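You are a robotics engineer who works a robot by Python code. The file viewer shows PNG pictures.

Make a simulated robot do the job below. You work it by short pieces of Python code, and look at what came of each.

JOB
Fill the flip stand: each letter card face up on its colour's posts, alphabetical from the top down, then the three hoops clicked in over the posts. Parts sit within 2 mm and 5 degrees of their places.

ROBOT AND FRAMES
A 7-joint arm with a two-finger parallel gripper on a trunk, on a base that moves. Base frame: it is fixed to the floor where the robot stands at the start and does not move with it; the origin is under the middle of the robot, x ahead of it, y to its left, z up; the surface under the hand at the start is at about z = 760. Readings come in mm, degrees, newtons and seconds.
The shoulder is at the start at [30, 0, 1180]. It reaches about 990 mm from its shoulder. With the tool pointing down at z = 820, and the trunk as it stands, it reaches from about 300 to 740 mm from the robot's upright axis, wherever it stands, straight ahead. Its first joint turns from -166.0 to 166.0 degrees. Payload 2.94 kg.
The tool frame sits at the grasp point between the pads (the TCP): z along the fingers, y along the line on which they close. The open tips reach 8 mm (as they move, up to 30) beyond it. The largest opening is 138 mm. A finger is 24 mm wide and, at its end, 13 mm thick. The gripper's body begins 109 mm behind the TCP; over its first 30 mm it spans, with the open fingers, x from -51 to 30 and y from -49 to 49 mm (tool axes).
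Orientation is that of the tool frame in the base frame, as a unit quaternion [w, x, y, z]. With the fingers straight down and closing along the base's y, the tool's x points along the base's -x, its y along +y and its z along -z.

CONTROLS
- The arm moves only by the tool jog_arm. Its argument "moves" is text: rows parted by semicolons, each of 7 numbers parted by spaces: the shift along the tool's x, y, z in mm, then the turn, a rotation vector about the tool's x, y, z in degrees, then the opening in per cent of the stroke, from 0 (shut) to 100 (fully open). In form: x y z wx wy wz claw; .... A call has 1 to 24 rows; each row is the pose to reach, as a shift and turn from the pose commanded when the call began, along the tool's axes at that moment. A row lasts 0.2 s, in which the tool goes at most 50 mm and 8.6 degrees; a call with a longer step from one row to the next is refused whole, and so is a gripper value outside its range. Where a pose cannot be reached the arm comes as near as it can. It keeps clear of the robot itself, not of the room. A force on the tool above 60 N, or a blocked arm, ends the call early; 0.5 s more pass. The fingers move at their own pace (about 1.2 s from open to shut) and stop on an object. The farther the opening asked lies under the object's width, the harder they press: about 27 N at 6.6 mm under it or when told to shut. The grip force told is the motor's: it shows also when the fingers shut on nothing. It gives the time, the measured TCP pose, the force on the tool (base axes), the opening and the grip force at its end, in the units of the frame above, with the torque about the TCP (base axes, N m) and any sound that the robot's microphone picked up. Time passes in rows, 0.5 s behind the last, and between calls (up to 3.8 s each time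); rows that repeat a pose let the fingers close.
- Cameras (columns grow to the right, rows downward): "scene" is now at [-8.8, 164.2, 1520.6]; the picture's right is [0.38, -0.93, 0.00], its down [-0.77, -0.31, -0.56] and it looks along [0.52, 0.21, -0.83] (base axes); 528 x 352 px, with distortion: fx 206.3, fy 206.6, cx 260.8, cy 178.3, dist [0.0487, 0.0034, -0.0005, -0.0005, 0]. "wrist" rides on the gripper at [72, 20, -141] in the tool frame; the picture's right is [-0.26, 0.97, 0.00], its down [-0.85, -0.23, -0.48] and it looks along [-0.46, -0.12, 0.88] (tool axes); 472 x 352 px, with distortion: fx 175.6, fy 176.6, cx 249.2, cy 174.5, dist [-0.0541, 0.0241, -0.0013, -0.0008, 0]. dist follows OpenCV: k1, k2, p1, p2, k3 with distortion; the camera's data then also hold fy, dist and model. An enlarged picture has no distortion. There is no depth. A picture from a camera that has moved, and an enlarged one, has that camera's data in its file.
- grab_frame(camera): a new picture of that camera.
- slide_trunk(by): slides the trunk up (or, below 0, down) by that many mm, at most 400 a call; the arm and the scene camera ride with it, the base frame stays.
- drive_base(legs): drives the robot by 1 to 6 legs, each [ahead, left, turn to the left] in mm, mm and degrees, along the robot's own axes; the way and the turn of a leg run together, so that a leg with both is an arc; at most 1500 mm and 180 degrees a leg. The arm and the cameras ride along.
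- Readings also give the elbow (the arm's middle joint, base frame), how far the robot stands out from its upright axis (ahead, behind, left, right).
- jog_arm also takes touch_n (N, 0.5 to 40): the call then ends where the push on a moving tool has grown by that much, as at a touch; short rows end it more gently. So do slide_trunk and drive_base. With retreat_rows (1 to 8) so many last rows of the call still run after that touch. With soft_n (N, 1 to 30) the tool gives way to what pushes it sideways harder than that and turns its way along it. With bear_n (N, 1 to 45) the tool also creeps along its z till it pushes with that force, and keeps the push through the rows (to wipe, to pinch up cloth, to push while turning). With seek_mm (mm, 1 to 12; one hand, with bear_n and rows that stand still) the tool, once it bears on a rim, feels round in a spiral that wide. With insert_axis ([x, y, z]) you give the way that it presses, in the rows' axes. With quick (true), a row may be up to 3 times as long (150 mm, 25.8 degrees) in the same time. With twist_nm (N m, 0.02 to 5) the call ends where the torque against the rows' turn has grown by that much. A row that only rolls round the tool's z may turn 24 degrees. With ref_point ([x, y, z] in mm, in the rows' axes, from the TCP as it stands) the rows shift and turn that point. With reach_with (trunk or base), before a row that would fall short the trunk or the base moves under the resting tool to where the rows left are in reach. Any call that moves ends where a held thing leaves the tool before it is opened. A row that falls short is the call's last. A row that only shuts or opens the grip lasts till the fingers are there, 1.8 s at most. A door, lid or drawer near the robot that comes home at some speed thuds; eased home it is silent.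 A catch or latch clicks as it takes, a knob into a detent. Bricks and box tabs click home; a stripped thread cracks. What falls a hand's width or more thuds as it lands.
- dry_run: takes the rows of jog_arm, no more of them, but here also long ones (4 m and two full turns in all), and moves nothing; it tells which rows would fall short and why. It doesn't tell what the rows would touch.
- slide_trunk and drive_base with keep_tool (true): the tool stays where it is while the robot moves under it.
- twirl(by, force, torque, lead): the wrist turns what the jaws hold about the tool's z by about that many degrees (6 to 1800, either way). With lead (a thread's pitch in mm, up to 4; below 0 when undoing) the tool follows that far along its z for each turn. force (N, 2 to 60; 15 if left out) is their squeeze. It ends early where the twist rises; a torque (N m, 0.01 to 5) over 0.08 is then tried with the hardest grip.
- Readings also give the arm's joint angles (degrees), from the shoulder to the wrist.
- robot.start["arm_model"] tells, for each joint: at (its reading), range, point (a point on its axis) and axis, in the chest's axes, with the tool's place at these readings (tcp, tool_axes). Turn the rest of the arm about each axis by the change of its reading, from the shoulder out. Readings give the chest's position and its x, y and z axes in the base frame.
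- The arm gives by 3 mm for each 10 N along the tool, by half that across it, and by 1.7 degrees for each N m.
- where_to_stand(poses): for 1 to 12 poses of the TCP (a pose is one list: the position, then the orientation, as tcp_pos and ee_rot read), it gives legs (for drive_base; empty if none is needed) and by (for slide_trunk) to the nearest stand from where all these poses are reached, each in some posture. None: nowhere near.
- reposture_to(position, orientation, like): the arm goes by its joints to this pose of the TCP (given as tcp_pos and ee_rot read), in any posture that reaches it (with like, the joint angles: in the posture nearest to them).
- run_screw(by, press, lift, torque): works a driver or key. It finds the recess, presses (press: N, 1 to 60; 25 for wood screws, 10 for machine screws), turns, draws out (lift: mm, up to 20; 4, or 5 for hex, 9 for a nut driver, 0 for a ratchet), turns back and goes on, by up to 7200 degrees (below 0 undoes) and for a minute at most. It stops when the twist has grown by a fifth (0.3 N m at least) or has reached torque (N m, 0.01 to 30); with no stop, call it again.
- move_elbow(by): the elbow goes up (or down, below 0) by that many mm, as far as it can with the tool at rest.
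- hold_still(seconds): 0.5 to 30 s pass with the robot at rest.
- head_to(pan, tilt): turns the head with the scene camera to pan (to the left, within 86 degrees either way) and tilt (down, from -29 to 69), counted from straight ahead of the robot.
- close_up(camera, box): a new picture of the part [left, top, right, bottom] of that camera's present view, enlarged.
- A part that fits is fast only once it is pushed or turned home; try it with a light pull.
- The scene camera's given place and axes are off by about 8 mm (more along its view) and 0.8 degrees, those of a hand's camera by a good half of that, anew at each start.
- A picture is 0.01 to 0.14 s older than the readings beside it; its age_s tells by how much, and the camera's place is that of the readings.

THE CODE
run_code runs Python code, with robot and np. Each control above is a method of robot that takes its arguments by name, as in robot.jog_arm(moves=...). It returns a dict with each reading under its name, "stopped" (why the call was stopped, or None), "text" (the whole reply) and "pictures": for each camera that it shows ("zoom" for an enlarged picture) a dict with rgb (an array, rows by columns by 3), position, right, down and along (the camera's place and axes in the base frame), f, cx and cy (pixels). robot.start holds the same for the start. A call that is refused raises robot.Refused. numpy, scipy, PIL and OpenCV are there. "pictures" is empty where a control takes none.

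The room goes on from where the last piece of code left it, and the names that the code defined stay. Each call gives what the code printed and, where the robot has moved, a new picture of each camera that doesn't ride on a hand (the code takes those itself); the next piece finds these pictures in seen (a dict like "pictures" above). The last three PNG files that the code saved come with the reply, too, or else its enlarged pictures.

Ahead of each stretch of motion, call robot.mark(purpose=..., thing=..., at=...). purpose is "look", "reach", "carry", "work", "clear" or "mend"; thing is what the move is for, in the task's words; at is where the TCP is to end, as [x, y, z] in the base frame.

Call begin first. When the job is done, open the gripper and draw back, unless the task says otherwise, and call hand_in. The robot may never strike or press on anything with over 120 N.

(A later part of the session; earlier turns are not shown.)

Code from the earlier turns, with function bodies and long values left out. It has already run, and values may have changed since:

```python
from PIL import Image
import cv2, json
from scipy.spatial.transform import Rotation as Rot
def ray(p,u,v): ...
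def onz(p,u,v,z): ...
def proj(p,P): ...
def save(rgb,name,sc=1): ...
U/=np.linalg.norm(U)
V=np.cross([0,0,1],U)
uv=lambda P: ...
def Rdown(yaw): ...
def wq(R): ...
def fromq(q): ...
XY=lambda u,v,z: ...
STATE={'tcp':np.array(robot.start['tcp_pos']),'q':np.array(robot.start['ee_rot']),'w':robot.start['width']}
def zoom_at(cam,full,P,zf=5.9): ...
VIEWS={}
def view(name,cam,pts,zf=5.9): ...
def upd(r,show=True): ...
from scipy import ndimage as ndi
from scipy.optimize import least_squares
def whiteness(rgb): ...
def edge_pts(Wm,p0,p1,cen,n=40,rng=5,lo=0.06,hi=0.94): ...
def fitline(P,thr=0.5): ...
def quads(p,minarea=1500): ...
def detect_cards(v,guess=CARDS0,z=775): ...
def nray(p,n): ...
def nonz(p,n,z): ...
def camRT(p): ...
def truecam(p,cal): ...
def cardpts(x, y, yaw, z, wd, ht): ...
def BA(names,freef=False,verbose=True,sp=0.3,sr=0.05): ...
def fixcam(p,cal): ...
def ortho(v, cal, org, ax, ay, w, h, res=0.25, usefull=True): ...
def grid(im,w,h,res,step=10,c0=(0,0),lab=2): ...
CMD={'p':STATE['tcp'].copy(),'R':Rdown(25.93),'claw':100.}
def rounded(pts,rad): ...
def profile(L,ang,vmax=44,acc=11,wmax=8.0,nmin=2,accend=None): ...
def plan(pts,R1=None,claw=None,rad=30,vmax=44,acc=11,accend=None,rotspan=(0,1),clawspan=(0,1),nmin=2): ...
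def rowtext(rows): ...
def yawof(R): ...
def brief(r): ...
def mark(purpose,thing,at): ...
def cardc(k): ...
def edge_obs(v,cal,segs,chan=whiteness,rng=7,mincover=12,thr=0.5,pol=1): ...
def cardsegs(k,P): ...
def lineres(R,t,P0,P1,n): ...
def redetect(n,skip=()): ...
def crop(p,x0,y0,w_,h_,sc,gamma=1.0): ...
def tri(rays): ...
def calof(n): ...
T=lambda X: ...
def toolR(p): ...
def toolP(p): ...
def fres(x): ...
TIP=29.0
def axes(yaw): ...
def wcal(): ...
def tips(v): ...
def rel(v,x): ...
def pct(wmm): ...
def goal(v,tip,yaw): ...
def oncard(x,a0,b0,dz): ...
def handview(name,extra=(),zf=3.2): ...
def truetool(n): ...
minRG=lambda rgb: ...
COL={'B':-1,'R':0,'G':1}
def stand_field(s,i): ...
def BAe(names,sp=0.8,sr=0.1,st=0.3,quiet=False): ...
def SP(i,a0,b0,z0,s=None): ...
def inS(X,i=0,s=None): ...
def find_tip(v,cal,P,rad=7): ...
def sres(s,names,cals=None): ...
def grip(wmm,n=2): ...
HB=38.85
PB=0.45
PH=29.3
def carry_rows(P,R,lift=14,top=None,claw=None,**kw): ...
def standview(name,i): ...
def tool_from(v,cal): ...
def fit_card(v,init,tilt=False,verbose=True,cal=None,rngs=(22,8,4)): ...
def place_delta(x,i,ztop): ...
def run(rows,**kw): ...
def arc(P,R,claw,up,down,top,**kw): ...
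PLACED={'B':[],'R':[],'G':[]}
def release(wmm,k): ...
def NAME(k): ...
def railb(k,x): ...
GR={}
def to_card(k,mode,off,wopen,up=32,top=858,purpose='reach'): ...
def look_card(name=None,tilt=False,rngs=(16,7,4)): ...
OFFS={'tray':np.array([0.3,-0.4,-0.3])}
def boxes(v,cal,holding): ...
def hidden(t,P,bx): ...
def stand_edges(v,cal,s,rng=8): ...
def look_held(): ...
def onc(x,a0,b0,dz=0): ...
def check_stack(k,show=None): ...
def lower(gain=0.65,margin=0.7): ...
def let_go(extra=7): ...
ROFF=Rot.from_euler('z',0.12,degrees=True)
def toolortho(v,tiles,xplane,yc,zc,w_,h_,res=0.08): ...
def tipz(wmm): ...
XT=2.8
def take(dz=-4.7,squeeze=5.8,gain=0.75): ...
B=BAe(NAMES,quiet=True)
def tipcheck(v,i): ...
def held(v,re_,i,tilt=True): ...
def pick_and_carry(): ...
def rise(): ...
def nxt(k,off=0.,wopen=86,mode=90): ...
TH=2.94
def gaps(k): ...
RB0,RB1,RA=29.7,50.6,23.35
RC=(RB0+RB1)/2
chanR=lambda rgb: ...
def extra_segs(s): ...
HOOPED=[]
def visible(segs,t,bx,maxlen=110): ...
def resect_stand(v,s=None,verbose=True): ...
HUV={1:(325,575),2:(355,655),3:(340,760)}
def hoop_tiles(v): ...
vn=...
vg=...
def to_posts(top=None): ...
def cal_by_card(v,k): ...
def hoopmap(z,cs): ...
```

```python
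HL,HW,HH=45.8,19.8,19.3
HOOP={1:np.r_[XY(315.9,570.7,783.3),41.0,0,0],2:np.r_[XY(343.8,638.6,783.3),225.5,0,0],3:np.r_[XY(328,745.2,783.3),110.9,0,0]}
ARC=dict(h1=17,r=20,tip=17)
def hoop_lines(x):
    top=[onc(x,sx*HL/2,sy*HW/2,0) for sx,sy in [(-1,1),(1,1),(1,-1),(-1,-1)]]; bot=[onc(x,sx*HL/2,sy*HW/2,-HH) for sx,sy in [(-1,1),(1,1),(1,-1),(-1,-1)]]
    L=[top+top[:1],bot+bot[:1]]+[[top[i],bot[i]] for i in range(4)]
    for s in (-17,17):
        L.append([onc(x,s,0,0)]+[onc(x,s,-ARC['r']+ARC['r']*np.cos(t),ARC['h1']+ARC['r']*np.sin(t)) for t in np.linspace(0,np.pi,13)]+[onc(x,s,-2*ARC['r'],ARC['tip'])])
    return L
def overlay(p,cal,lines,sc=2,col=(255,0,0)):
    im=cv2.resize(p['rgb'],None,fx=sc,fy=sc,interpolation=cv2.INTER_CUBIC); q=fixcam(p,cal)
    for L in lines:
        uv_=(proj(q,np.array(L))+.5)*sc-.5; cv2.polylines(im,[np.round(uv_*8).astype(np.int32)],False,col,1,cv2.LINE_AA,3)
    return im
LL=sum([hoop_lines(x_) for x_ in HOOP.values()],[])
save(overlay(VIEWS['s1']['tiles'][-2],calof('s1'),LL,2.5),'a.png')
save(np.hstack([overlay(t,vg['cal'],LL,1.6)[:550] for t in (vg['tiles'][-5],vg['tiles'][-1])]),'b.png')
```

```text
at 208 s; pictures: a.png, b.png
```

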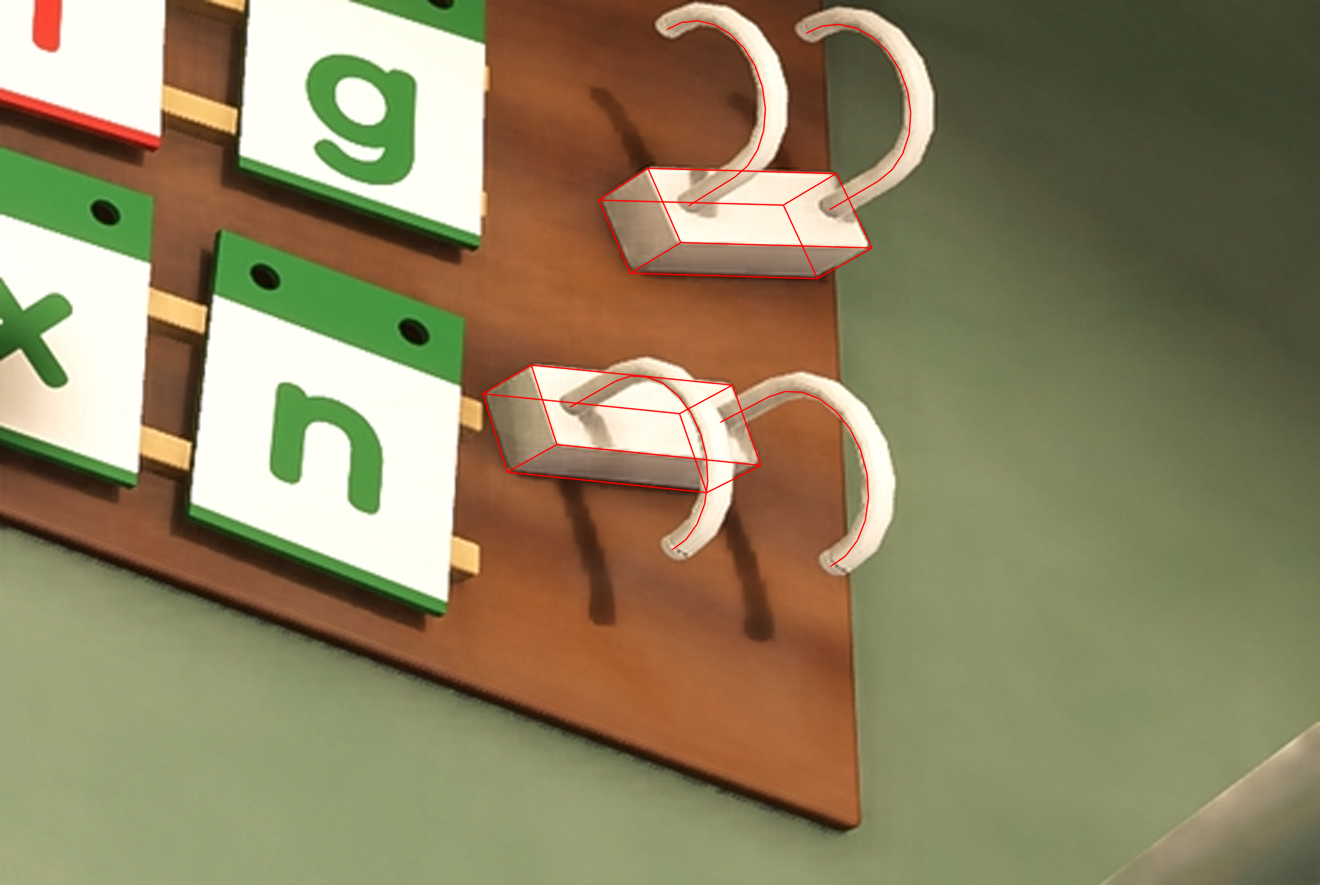

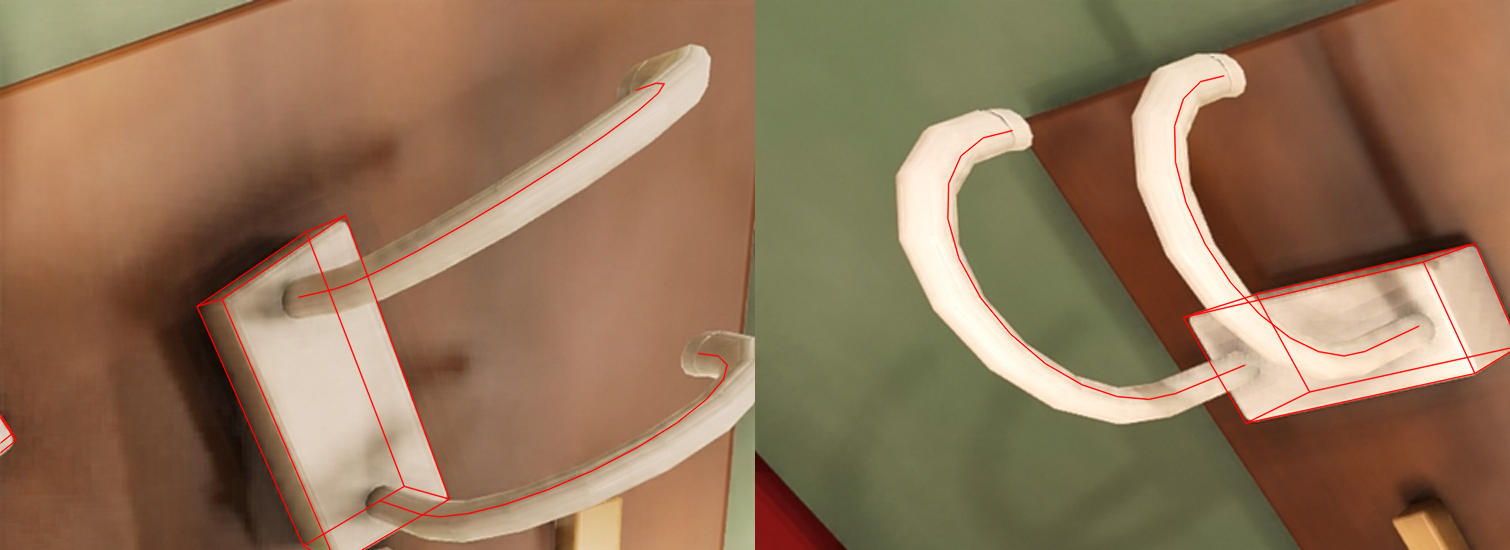

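```python
HP=np.array([45.6,19.6,19.3,19.0,20.0,2.5,17.0])  # length,width,height,arc start,arc radius,tube radius,half spacing
def hoopR(x):
    a,b=axes(x[3]); return Rot.from_rotvec(np.radians(x[4]*a+x[5]*b)).as_matrix()@np.stack([a,b,[0,0,1]],1)
def hoop_samples(x,hp,cam,spec=None):
    """points and tangents of the visible outline; spec keeps the choice of edges fixed"""
    M=hoopR(x); c=(cam-x[:3])@M; L,W,H,h1,r,rt,hs=hp; e=np.array([L/2,W/2,H/2]); ctr=np.array([0,0,-H/2])
    if spec is None:
        spec=[]
        for ax in range(3):
            o=[i for i in range(3) if i!=ax]
            for s1 in (-1,1):
                for s2 in (-1,1):
                    f1=s1*(c-ctr)[o[0]]-e[o[0]]; f2=s2*(c-ctr)[o[1]]-e[o[1]]
                    if (f1>0)!=(f2>0): spec.append((ax,s1,s2))
    P=[];T=[]
    for ax,s1,s2 in spec:
        o=[i for i in range(3) if i!=ax]
        for t in np.linspace(-.85,.85,14 if ax==0 else 7):
            p=np.zeros(3); p[ax]=t*e[ax]; p[o[0]]=s1*e[o[0]]; p[o[1]]=s2*e[o[1]]; P.append(p+ctr); T.append(np.eye(3)[ax])
    for s in (-hs,hs):
        CT=[(np.array([s,0,z_]),np.array([0,0,1.])) for z_ in np.linspace(4,h1-2,4)]+[(np.array([s,-r+r*np.cos(t),h1+r*np.sin(t)]),np.array([0,-np.sin(t),np.cos(t)])) for t in np.linspace(0,np.pi*.97,22)]
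        for C,t_ in CT:
            n=np.cross(t_,C-c); n/=np.linalg.norm(n)
            for sg in (-1,1): P.append(C+sg*rt*n); T.append(t_)
    return np.array(P)@M.T+x[:3],np.array(T)@M.T,spec
def hoop_obs(v,cal,x,hp,rngmm):
    R,t=truecam(v['full'],cal); P,T,spec=hoop_samples(x,hp,t); obs=[]
    vis=np.ones(len(P),bool)
    if v['cam']=='wrist':
        Pt,Rt=tool_from(v,cal); hw=v['w']/2; Mt=Rt.as_matrix()
        vis&=~hidden(t,P,[(Pt+Rt.apply([0,s*(hw+10),-40]),Mt,np.array([14,11.2,70])) for s in (-1,1)])
    M=hoopR(x); vis&=~hidden(t,t+(P-t)*0.995,[(x[:3]+M@[0,0,-hp[2]/2],M,np.array([hp[0],hp[1],hp[2]])/2-0.6)])
    got=np.zeros(len(P),bool)
    for p in sorted(v['tiles'],key=lambda p:-p['f']):
        q=fixcam(p,cal)
        if ((P-t)@R[:,2]).min()<20: continue
        a0=proj(q,P); a1=proj(q,P+T*.5); H_,W_=p['rgb'].shape[:2]; img=None
        for i in np.where(vis&~got)[0]:
            rp=rngmm*p['f']/((P[i]-t)@R[:,2])+2
            if not(rp+2<a0[i,0]<W_-rp-3 and rp+2<a0[i,1]<H_-rp-3): continue
            if img is None: img=p['rgb'].astype(float)
            d=a1[i]-a0[i]
            if np.linalg.norm(d)<0.15*p['f']/((P[i]-t)@R[:,2]): continue
            d/=np.linalg.norm(d); n=np.array([-d[1],d[0]]); s=np.arange(-rp,rp,.25)
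            pr=np.mean([[ndi.map_coordinates(img[...,ch],[(a0[i,1]+s*n[1]+k*d[1]),(a0[i,0]+s*n[0]+k*d[0])],order=1) for ch in range(3)] for k in (-1,0,1)],0)
            g=np.linalg.norm(np.gradient(ndi.gaussian_filter1d(pr,2.5,axis=1),axis=1),axis=0); j=int(np.argmax(g)); got[i]=True
            if j<3 or j>len(s)-4 or g[j]<2.5: continue
            pt=a0[i]+n*s[j]; obs.append((i,(pt-[p['cx'],p['cy']])/p['f'],n))
    return spec,np.array([o[0] for o in obs]),np.array([o[1] for o in obs]),np.array([o[2] for o in obs])
def hoop_res(v,cal,x,hp,ob):
    R,t=truecam(v['full'],cal); spec,idx,pts,ns=ob
    if not len(idx): return np.zeros(0)
    P=hoop_samples(x,hp,t,spec)[0][idx]; c=(P-t)@R
    return ((c[:,:2]/c[:,2:]-pts)*ns).sum(1)*c[:,2]/(0.2 if v['cam']=='wrist' else 0.35)
VS=[vg,vn,VIEWS['s1']]
for rng in (2.2,1.2,0.8):
    OB={(j,n):hoop_obs(vv,vv['cal'],HOOP[j],HP,rng) for j in HOOP for n,vv in enumerate(VS)}
    def res(y):
        return np.concatenate([hoop_res(VS[n],VS[n]['cal'],np.r_[y[8+3*(j-1):10+3*(j-1)],y[7],y[10+3*(j-1)],0,0],y[:7],ob) for (j,n),ob in OB.items()])
    y0=np.r_[HP,HOOP[1][2],np.concatenate([HOOP[j][[0,1,3]] for j in (1,2,3)])]
    so=least_squares(res,y0,loss='cauchy',f_scale=1.5); y=so.x; HP=y[:7]
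    for j in HOOP: HOOP[j]=np.r_[y[8+3*(j-1):10+3*(j-1)],y[7],y[10+3*(j-1)],0,0]
    print(y.round(2),len(so.fun),np.percentile(abs(so.fun),[50,80]).round(2))
HL,HW,HH=HP[:3]; ARC.update(h1=HP[3],r=HP[4])
```

```text
[ 45.27  19.58  18.9   19.98  19.88   2.67  17.01 783.89 651.34 -36.25  41.34 724.48 -31.84 225.17 813.01  28.35 110.7 ] 1227 [0.65 1.54]
[ 45.24  19.56  18.93  20.01  19.88   2.66  17.02 783.9  651.33 -36.26  41.34 724.51 -31.84 225.21 813.01  28.35 110.65] 1211 [0.65 1.43]
[ 45.23  19.57  18.95  20.    19.88   2.67  17.01 783.91 651.33 -36.25  41.34 724.5  -31.85 225.21 813.01  28.34 110.65] 1207 [0.61 1.36]
at 208 s; pictures: none, as the robot has not moved
```

```python
HG={}
def fit_hoop(v,cal,x0,tilt=False,rngs=(3.5,1.5,0.8),prior=None,verbose=True):
    x=np.array(x0,float); x00=x.copy(); pr=np.array([5,5,5,3,1.5 if tilt else .02,1.5 if tilt else .02]) if prior is None else np.array(prior)
    for rng in rngs:
        ob=hoop_obs(v,cal,x,HP,rng)
        f=lambda y:np.r_[hoop_res(v,cal,y,HP,ob),(y-x00)/pr]
        x=least_squares(f,x,loss='soft_l1',f_scale=1.5).x; so=least_squares(f,x,loss='cauchy',f_scale=1.5); x=so.x
    sd=np.sqrt(np.diag(np.linalg.pinv(so.jac.T@so.jac))); v['hres']=np.median(abs(so.fun[:-6])); v['hn']=len(so.fun)-6
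    if verbose: print('hoop',x.round(2),'sd',sd.round(2),'n',v['hn'],'med',round(v['hres'],2))
    return x
def look_hoop(tilt=False,rngs=(3.5,1.5,0.8)):
    x=HG['x']; v=handview('H%d_%d'%(HG['j'],len(VIEWS)),[(onc(x,0,0,-5),5.5),(onc(x,0,-20,25),3.2)]); HG['v']=v; v['cal']=wcal()
    x=fit_hoop(v,wcal(),x,tilt,rngs); HG['x']=x; HG['rel']=rel(v,x); print('rel',HG['rel'].round(2))
    save(np.hstack([overlay(t,wcal(),hoop_lines(x),1.6)[:550] for t in v['tiles'][1:3]]),'a.png'); return v
def to_hoop(j,flip=0,wopen=55,up=None,top=878):
    x=HOOP[j].copy(); HG.update(j=j,x=x,flip=flip,w=wopen)
    P=onc(x,0,0,7.5)+[0,0,tipz(wopen)]-OFFS['hoop']
    rows=arc(P,ROFF*Rdown(x[3]+flip),pct(wopen),rise() if up is None else up,40,top,acc=10,accend=8,rotspan=(0.2,0.8),clawspan=(0.25,0.6))
    assert len(rows)<=24,len(rows); t=robot.dry_run(moves=rowtext(rows))['text']; print(len(rows),t); assert 'every row' in t
    mark('reach','hoop',P-[0,0,14]); r=run(rows); return look_hoop()
OFFS['hoop']=np.array([2.2,-1.6,0.])
v=to_hoop(3); save(v['full']['rgb'],'b.png',2)
```

```text
21 every row is in reach
t 212.6 tcp [813.1, 29.6, 822.1] err [ 2.29 -0.34  1.03] rot err [-0.09  0.07  0.32] F [0.2, -0.7, 0.5] w 54.8 grip 0.2 stop None
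    ["joints allow a turn about the tool's z of: [300.0, -80.0]"]
H3_98 tool [813.03  28.29 822.51] -cmd [ 2.21 -1.64  1.44] yaw 110.98 tilt [-0.07 -0.  ]
hoop [812.94  28.42 783.41 110.94   0.     0.01] sd [0.04 0.09 0.19 0.09 0.02 0.02] n 140 med 0.33
rel [ 0.02 -0.19 10.1   0.04]
at 213 s; pictures: scene, a.png, b.png
```

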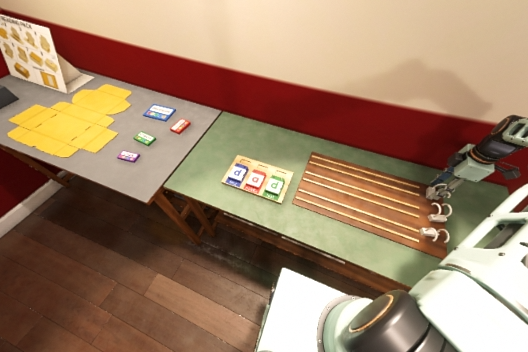

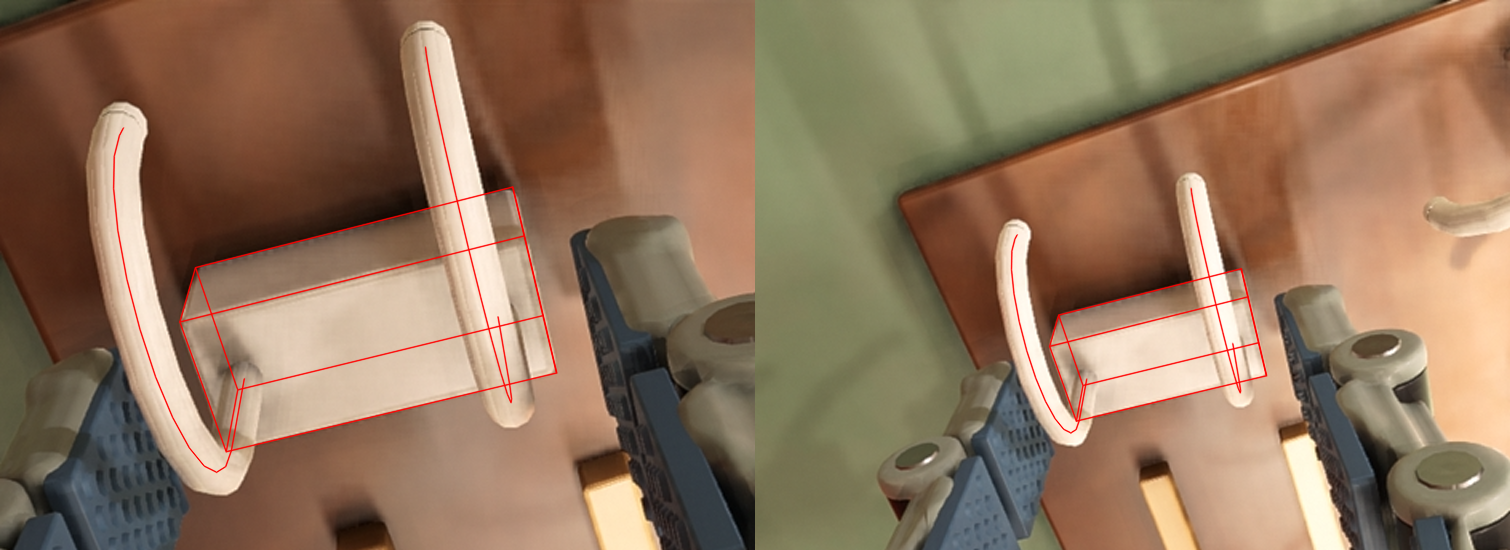

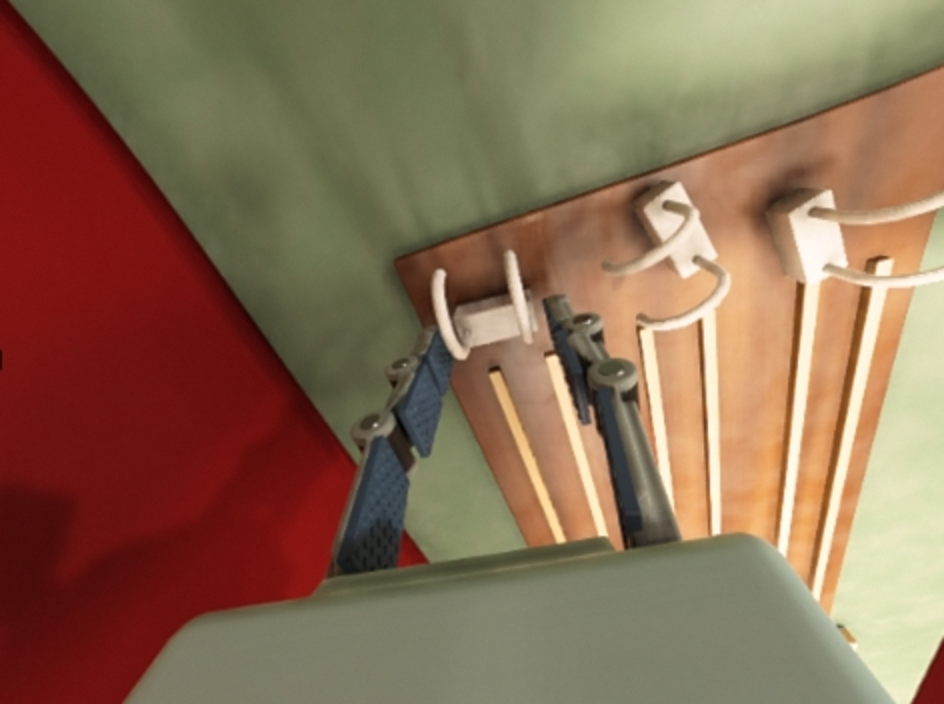

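```python
def take_hoop(depth=7.0):
    v,x=HG['v'],HG['x']
    dP=onc(x,0,0,-depth)+[0,0,tipz(45.6)]-toolP(v['full']); L=np.linalg.norm(dP[:2]); dP[:2]*=max(0.6,(L-0.5)/max(L,1e-6))
    dy=-((HG['rel'][3]-HG['flip']+180)%360-180); dy=0.8*dy if abs(dy)>0.5 else 0
    P=CMD['p']+dP; R=Rot.from_euler('z',dy,degrees=True)*CMD['R']
    r=run(plan([P+[0,0,-dP[2]-2.5],P],R,rad=1.5,acc=3,vmax=5,accend=3,rotspan=(0,.5)),touch_n=5)
    if r['stopped']: look_hoop(); return False
    r=grip(33,2); look_hoop(tilt=True); HG['hold']=HG['rel'].copy(); HG['tilt']=HG['x'][4:].copy()
    print('depth',round(-(HG['hold'][2]+TIP-tipz(45.6)),2)); return abs(STATE['w']-44.8)<1.6
print(take_hoop())
```

```text
t 213.9 tcp [811.9, 30.5, 806.4] err [1.14 0.49 1.29] rot err [-0.09  0.07  0.32] F [-0.3, 1.0, 0.6] w 54.8 grip 0.0 stop None
    ["joints allow a turn about the tool's z of: [300.0, -80.0]"]
t 214.9 tcp [812.4, 27.6, 806.8] err [ 1.64 -2.41  1.69] rot err [-0.09  0.07  0.  ] F [-0.1, 0.3, 0.1] w 45.9 grip 26.7 stop None
    ['mean force: [-0.05, -0.29, 0.07]', "joints allow a turn about the tool's z of: [300.0, -80.0]"]
H3_99 tool [811.95  29.4  805.59] -cmd [ 1.2  -0.61  0.48] yaw 110.73 tilt [-0.08 -0.08]
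hoop [811.87  29.56 782.86 110.77   0.01  -0.15] sd [0.08 0.12 0.2  0.1  0.17 0.16] n 115 med 0.25
rel [ 0.04 -0.22 -6.27 -0.05]
depth 7.42
True
at 215 s; pictures: scene, a.png
```

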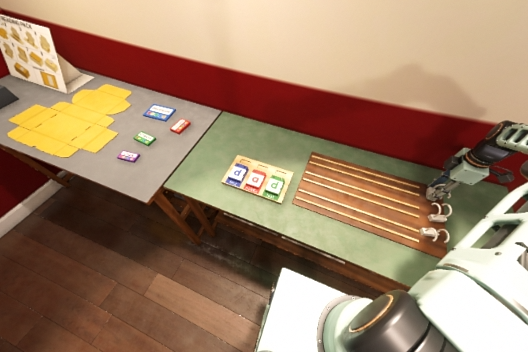

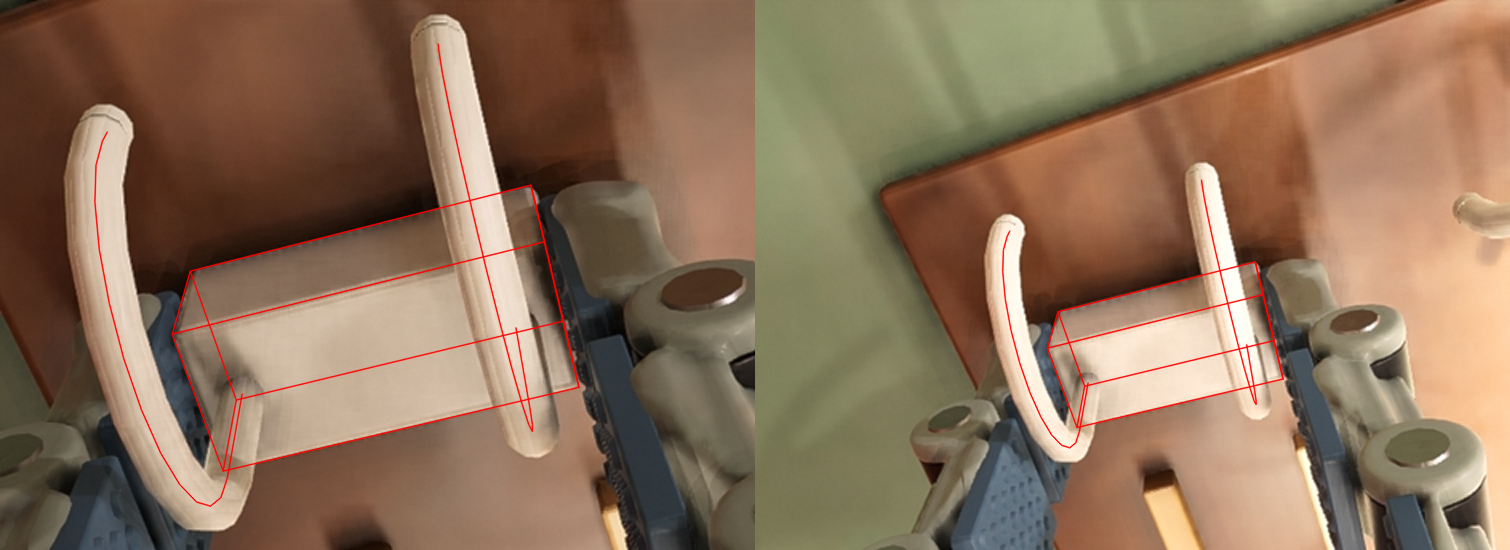

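```python
HT=19.5
def look_recess(rngs=(1.5,0.8)):
    i=HG['i']; h=HG['hold']
    r=robot.grab_frame(camera='wrist'); full=r['pictures']['wrist']; Rt=toolR(full); Pt=toolP(full)
    def guess(Pt,Rt):
        yw=yawof(Rt)-h[3]; a,b=axes(yw); return np.r_[Pt+Rt.apply([0,0,TIP])-a*h[0]-b*h[1]-[0,0,h[2]],yw,0,0]
    g=guess(Pt,Rt)
    v=handview('R%d_%d'%(HG['j'],len(VIEWS)),[(onc(g,0,0,-5),5.5),(onc(g,0,-20,25),3.2)]+[(SP(j,0,b_,0),3.0) for j in (-1,0,1) for b_ in (30,-65)])
    def hb(x): return [(onc(x,0,0,-10),hoopR(x),np.array([24.5,11.5,11]))]+[(onc(x,s,-20,22),hoopR(x),np.array([4.5,24,22])) for s in (-17,17)]
    v['xboxes']=hb(g)+sum([hb(np.r_[SP(j,0,RC,HT-6),B['stand'][3],0,0]) for j in HOOPED if j!=i],[])
    cal=resect_stand(v); v['cal']=cal; Pt,Rt=tool_from(v,cal); g=guess(Pt,Rt)
    x=fit_hoop(v,cal,g,tilt=True,rngs=rngs,verbose=False)
    if v['hres']>0.55 or v['hn']<60: x=fit_hoop(v,cal,x,tilt=True,rngs=(4,2.5,1.5,0.8))
    e=inS(onc(x,0,0,-HT),i)-[0,RC,0]; HG.update(v=v,x=x,e=e,dyaw=(x[3]-B['stand'][3]+180)%360-180)
    print('slip',(x[:3]-g[:3]).round(2),'tilt',x[4:].round(2),'res',round(v['hres'],2),v['hn'],'foot-recess',e.round(2),'yaw',round(HG['dyaw'],2),'true-cmd',(Pt-CMD['p']).round(2),'tool tilt',(Rt*Rdown(yawof(Rt)).inv()).as_rotvec(degrees=True)[:2].round(2),'tips over stand',round(Pt[2]-tipz(STATE['w'])-XT-B['stand'][2],2))
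    rim=[SP(i,sx*RA,y_,0) for sx,y_ in [(-1,RB0),(1,RB0),(1,RB1),(-1,RB1),(-1,RB0)]]
    save(np.hstack([overlay(t,cal,hoop_lines(x)+[rim],1.6)[:550] for t in v['tiles'][1:3]]),'a.png'); return v
def to_recess(i,top=868,off=None):
    HG['i']=i; h=HG['hold']; sy=B['stand'][3]
    P=SP(i,h[0],RC+h[1],8+HT+h[2])+[0,0,TIP]-(OFFS['recess'] if off is None else off)
    R=ROFF*Rdown(sy+h[3]); ang=np.degrees((CMD['R'].inv()*R).magnitude())
    rows=arc(P,R,None,25,10,top,acc=7.5,accend=9.5,rotspan=(0.22,0.9) if ang<120 else (0.1,1.0))
    assert len(rows)<=24,len(rows); t=robot.dry_run(moves=rowtext(rows))['text']; print(len(rows),t); assert 'every row' in t
    mark('carry','hoop',P-[0,0,14]); r=run(rows); return look_recess()
OFFS['recess']=np.array([1.2,-0.7,-0.2])
v=to_recess(-1); save(v['full']['rgb'],'b.png',2)
```

```text
24 every row is in reach
t 220.1 tcp [381.2, 645.8, 825.9] err [0.85 1.2  0.36] rot err [0.09 0.14 0.22] F [0.3, 0.0, -0.9] w 45.9 grip 27.0 stop None
    ["joints allow a turn about the tool's z of: [140.0, -240.0]"]
R3_100 tool [381.7  643.23 825.  ] -cmd [ 1.35 -1.37 -0.54] yaw 25.31 tilt [-0.01 -0.  ]
resect [ 0.33  0.05  0.24 -0.01  0.01  0.05] sd [0.1  0.21 0.09] edges 38 good 38 14 med 0.75
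slip [-0.18  0.05  0.31] tilt [0.01 0.18] res 0.25 113 foot-recess [ 0.19 -0.03  7.8 ] yaw 0.16 true-cmd [ 1.46 -1.   -0.71] tool tilt [ 0.03 -0.  ] tips over stand 16.78
at 220 s; pictures: scene, a.png, b.png
```

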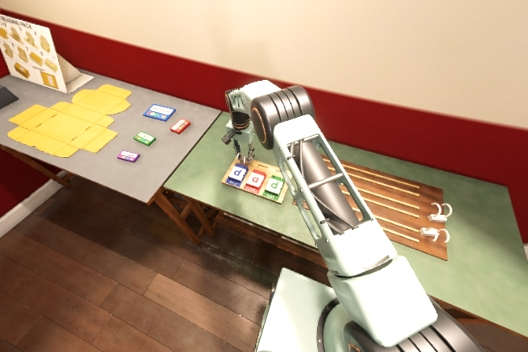

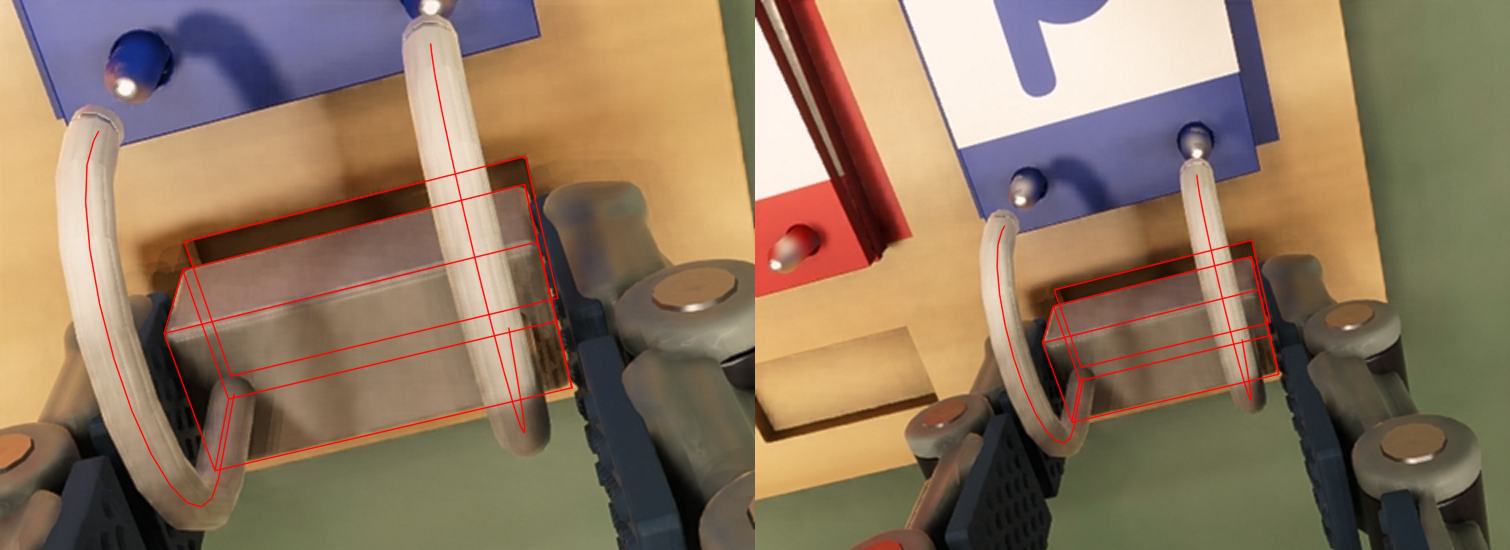

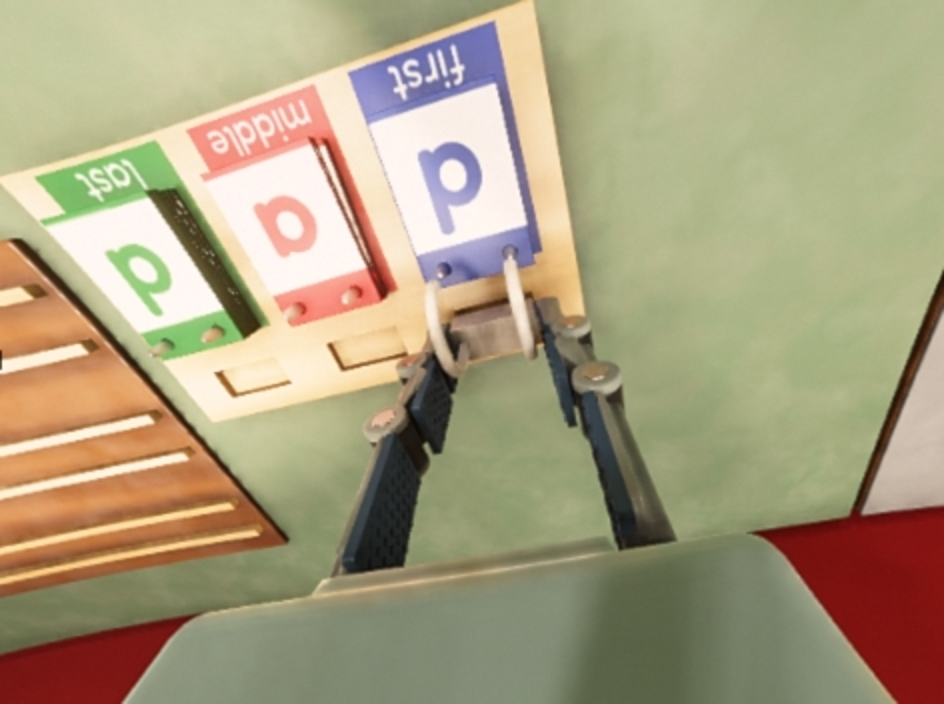

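```python
def set_in(zfoot=-6.0,gain=0.5,touch=6):
    e=HG['e']; a,b=axes(B['stand'][3]); d=a*e[0]+b*e[1]; L=np.linalg.norm(d); g=max(gain,(L-0.5)/max(L,1e-6)) if L>0.3 else 0
    dP=-g*d+[0,0,zfoot-e[2]]; dy=-0.7*HG['dyaw'] if abs(HG['dyaw'])>0.45 else 0
    P=CMD['p']+dP; R=Rot.from_euler('z',dy,degrees=True)*CMD['R']
    rows=plan([P+[0,0,-dP[2]-min(2,-dP[2]/4)],P],R,rad=1.2,acc=2.5,vmax=2.2,accend=1.5,rotspan=(0,.3))
    r=run(rows,touch_n=touch); print(r['wrist_torque']); return look_recess()
v=set_in()
```

```text
t 222.0 tcp [381.7, 644.9, 811.6] err [ 1.35  0.3  -0.14] rot err [0.34 0.07 0.35] F [-1.2, 0.5, 1.6] w 45.9 grip 26.4 stop None
    ["joints allow a turn about the tool's z of: [140.0, -240.0]"]
[0.02, 0.02, 0.01]
R3_101 tool [382.16 643.4  812.07] -cmd [ 1.81 -1.19  0.32] yaw 25.41 tilt [ 0.1  -0.03]
resect [ 0.27  0.14 -0.02  0.02 -0.04  0.09] sd [0.09 0.18 0.06] edges 41 good 40 13 med 0.7
slip [-0.09  0.02  0.29] tilt [0.3  0.17] res 0.32 113 foot-recess [ 0.42  0.48 -4.93] yaw 0.16 true-cmd [ 1.83 -1.04  0.38] tool tilt [ 0.1  -0.01] tips over stand 4.07
at 222 s; pictures: scene, a.png
```

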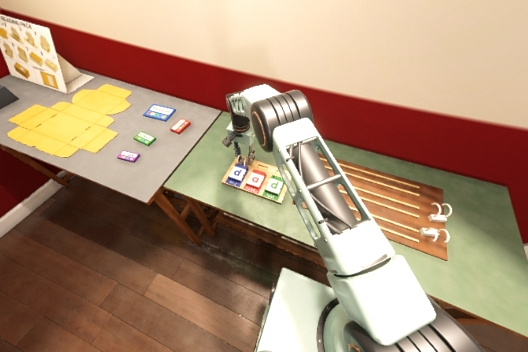

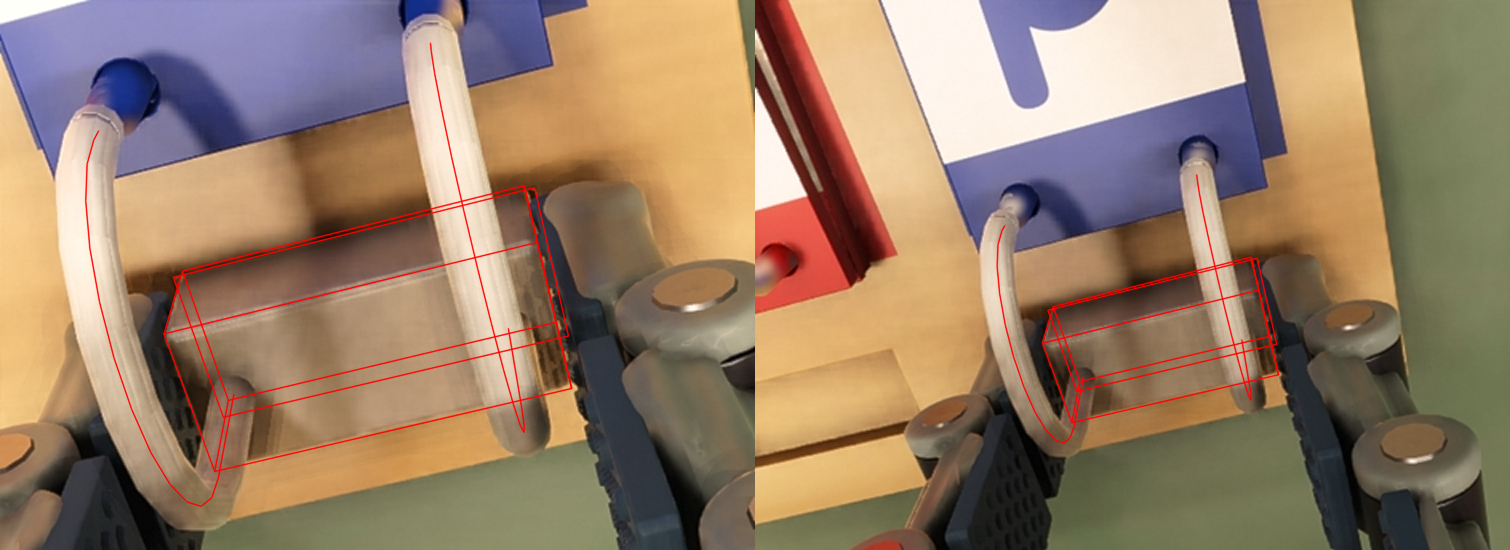

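```python
def press(d=7.0,touch=20):
    P=CMD['p']+[0,0,-d]; mark('work','hoop (click it in)',CMD['p']+[0,0,-1.5])
    n=int(np.ceil(d/1.2)); rows=[(CMD['p']+(P-CMD['p'])*(k+1)/n,CMD['R'],CMD['claw']) for k in range(n)]
    r=run(rows,touch_n=touch); print(r['wrist_torque'],r.get('sound')); return r
z_before=CMD['p'][2]
r=press(); v=look_recess(); print(r['text'])
```

```text
t 223.5 tcp [381.7, 645.8, 810.2] err [1.35 1.2  5.46] rot err [0.11 0.02 0.22] F [0.1, 0.9, 11.7] w 45.9 grip 27.0 stop None
    ["joints allow a turn about the tool's z of: [140.0, -240.0]", 'heard: snap']
[-0.11, 0.05, -0.02] None
R3_102 tool [381.14 644.25 810.77] -cmd [ 0.79 -0.35  6.02] yaw 25.27 tilt [-0.01 -0.05]
resect [-0.64  1.12  0.2   0.05  0.09  0.05] sd [0.07 0.17 0.06] edges 41 good 40 13 med 0.67
slip [0.1  0.06 0.59] tilt [ 0.66 -0.02] res 0.4 113 foot-recess [ 0.08  0.94 -5.7 ] yaw 0.15 true-cmd [ 1.79 -0.56  6.31] tool tilt [0.08 0.02] tips over stand 3.0
time: 223.5
tcp_pos: [381.7, 645.8, 810.2]
ee_rot: [0.0, -0.22, 0.976, 0.001]
wrist_force: [0.1, 0.9, 11.7]
wrist_torque: [-0.11, 0.05, -0.02]
width: 45.9
finger_force: 27.0
joint angles: [-44.4, 73.3, -1.8, 50.8, 2.2, 55.9, 43.2]
elbow: [268.0, 355.4, 1250.4]
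joints allow a turn about the tool's z of: [140.0, -240.0]
trunk travel left (down, up): [-400.0, 54.0]
robot x, y, heading: [121.9, 7.7, 25.9]
stands out: [562.0, 283.0, 509.0, 283.0]
chest position: [123.2, 9.5, 1179.6]
chest axes: [[0.8992, 0.4376, 0.0009], [-0.4376, 0.8992, 0.0008], [-0.0005, -0.0011, 1.0]]
head pan, tilt: [22.3, 55.9]
heard: snap
at 223 s; pictures: scene, a.png
```

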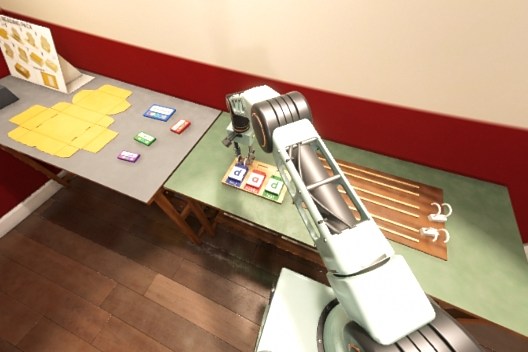

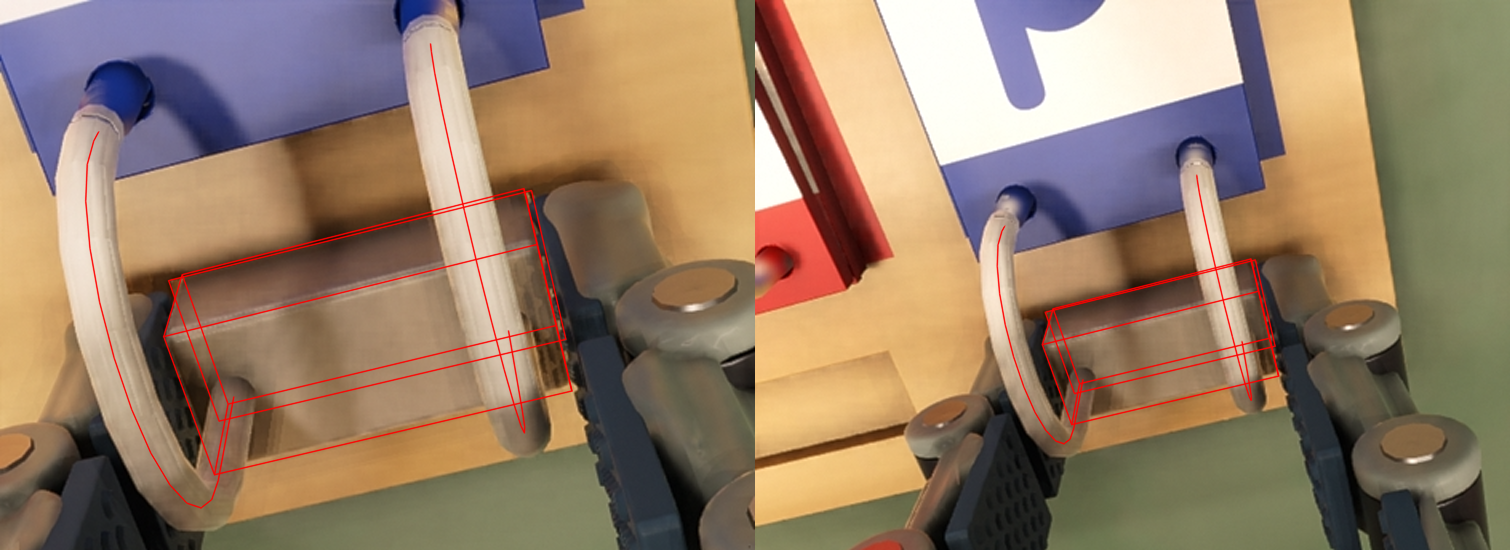

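```python
def pull(extra=0.9):
    Pt,Rt=tool_from(HG['v'],HG['v']['cal']); z0=Pt[2]-0.2
    P=np.r_[CMD['p'][:2],z0+extra]; mark('work','hoop (light pull to check)',P); p0=CMD['p']
    rows=[(p0+(P-p0)*t,CMD['R'],CMD['claw']) for t in (0.45,0.8,1,1,1)]
    r=run(rows); return look_recess()
v=pull()
```

```text
t 224.5 tcp [381.7, 645.8, 810.2] err [ 1.35  1.2  -1.55] rot err [ 0.25 -0.06  0.22] F [2.6, 2.2, -2.1] w 45.9 grip 26.5 stop None
    ['mean force: [1.53, 3.32, -1.53]', "joints allow a turn about the tool's z of: [140.0, -240.0]"]
R3_103 tool [381.11 644.23 810.8 ] -cmd [ 0.76 -0.37 -0.95] yaw 25.26 tilt [-0.02 -0.08]
resect [-0.63  1.13  0.23  0.06  0.09  0.05] sd [0.08 0.18 0.06] edges 41 good 40 13 med 0.67
slip [0.11 0.05 0.55] tilt [ 0.64 -0.06] res 0.41 114 foot-recess [ 0.11  0.93 -5.73] yaw 0.16 true-cmd [ 1.77 -0.57 -0.69] tool tilt [ 0.07 -0.01] tips over stand 3.01
at 225 s; pictures: scene, a.png
```

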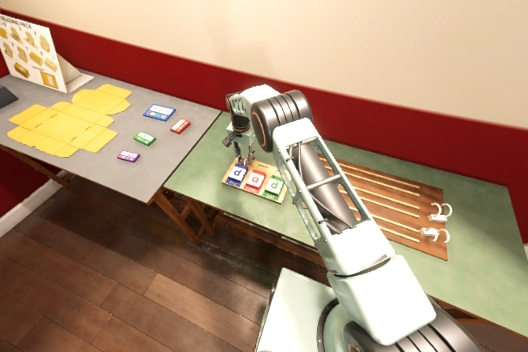

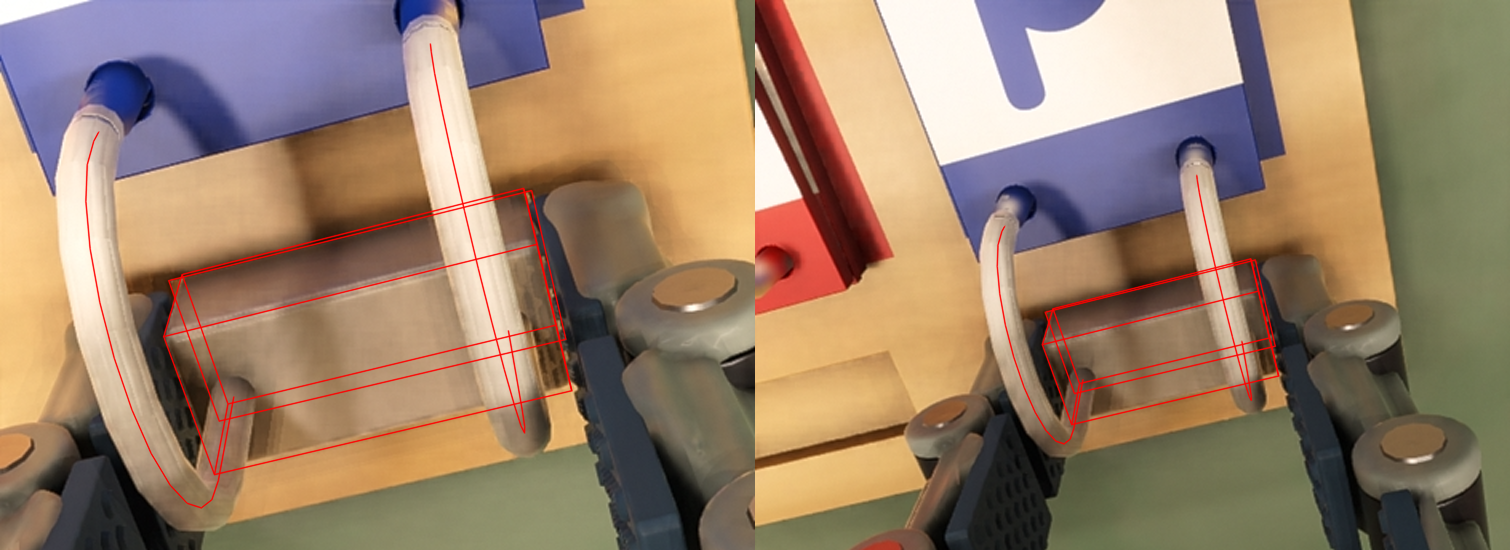

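```python
def free_hoop():
    mark('clear','hoop',CMD['p']+[0,0,58]); r=run([(CMD['p'],CMD['R'],pct(55))]); HOOPED.append(HG['i'])
    hold=HG['hold'].copy(); v=look_recess(); return v
v=free_hoop()
def rise_h(): return B['stand'][2]+60+XT+tipz(55)-CMD['p'][2]
im0=np.array(Image.open('a.png')); save(im0,'c.png')
v=to_hoop(1,up=rise_h(),top=888); save(v['full']['rgb'],'b.png',2)
```

```text
t 225.1 tcp [381.1, 645.1, 811.7] err [ 0.75  0.5  -0.05] rot err [0.11 0.02 0.22] F [-0.8, -0.2, -0.4] w 55.1 grip 0.1 stop None
    ['mean force: [0.44, 1.2, -0.68]', "joints allow a turn about the tool's z of: [140.0, -240.0]"]
R3_104 tool [380.72 642.43 811.94] -cmd [ 0.37 -2.16  0.19] yaw 25.25 tilt [-0.05  0.04]
resect [ 0.27  0.59  0.35 -0.03  0.09  0.05] sd [0.08 0.19 0.06] edges 41 good 40 13 med 0.69
hoop [382.24 644.4  789.15  25.18   1.02   0.25] sd [0.11 0.05 0.19 0.11 0.23 0.12] n 140 med 0.6
slip [ 0.7   1.15 -0.08] tilt [1.02 0.25] res 0.6 140 foot-recess [-0.21  0.96 -5.46] yaw 0.07 true-cmd [ 1.02 -1.51  0.2 ] tool tilt [0.06 0.03] tips over stand 4.38
24 every row is in reach
t 230.4 tcp [650.3, -36.8, 822.0] err [ 1.17 -2.15  0.93] rot err [-0.04  0.11  0.12] F [0.3, -0.3, 0.0] w 55.1 grip 0.0 stop None
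    ["joints allow a turn about the tool's z of: [270.0, -170.0]"]
H1_105 tool [649.97 -37.22 823.18] -cmd [ 0.84 -2.57  2.11] yaw 41.53 tilt [0.05 0.04]
hoop [651.82 -36.06 784.66  41.56   0.     0.  ] sd [0.1  0.04 0.2  0.09 0.02 0.02] n 136 med 0.47
rel [-0.4  -2.15  9.52 -0.04]
at 230 s; pictures: scene, c.png, a.png, b.png
```

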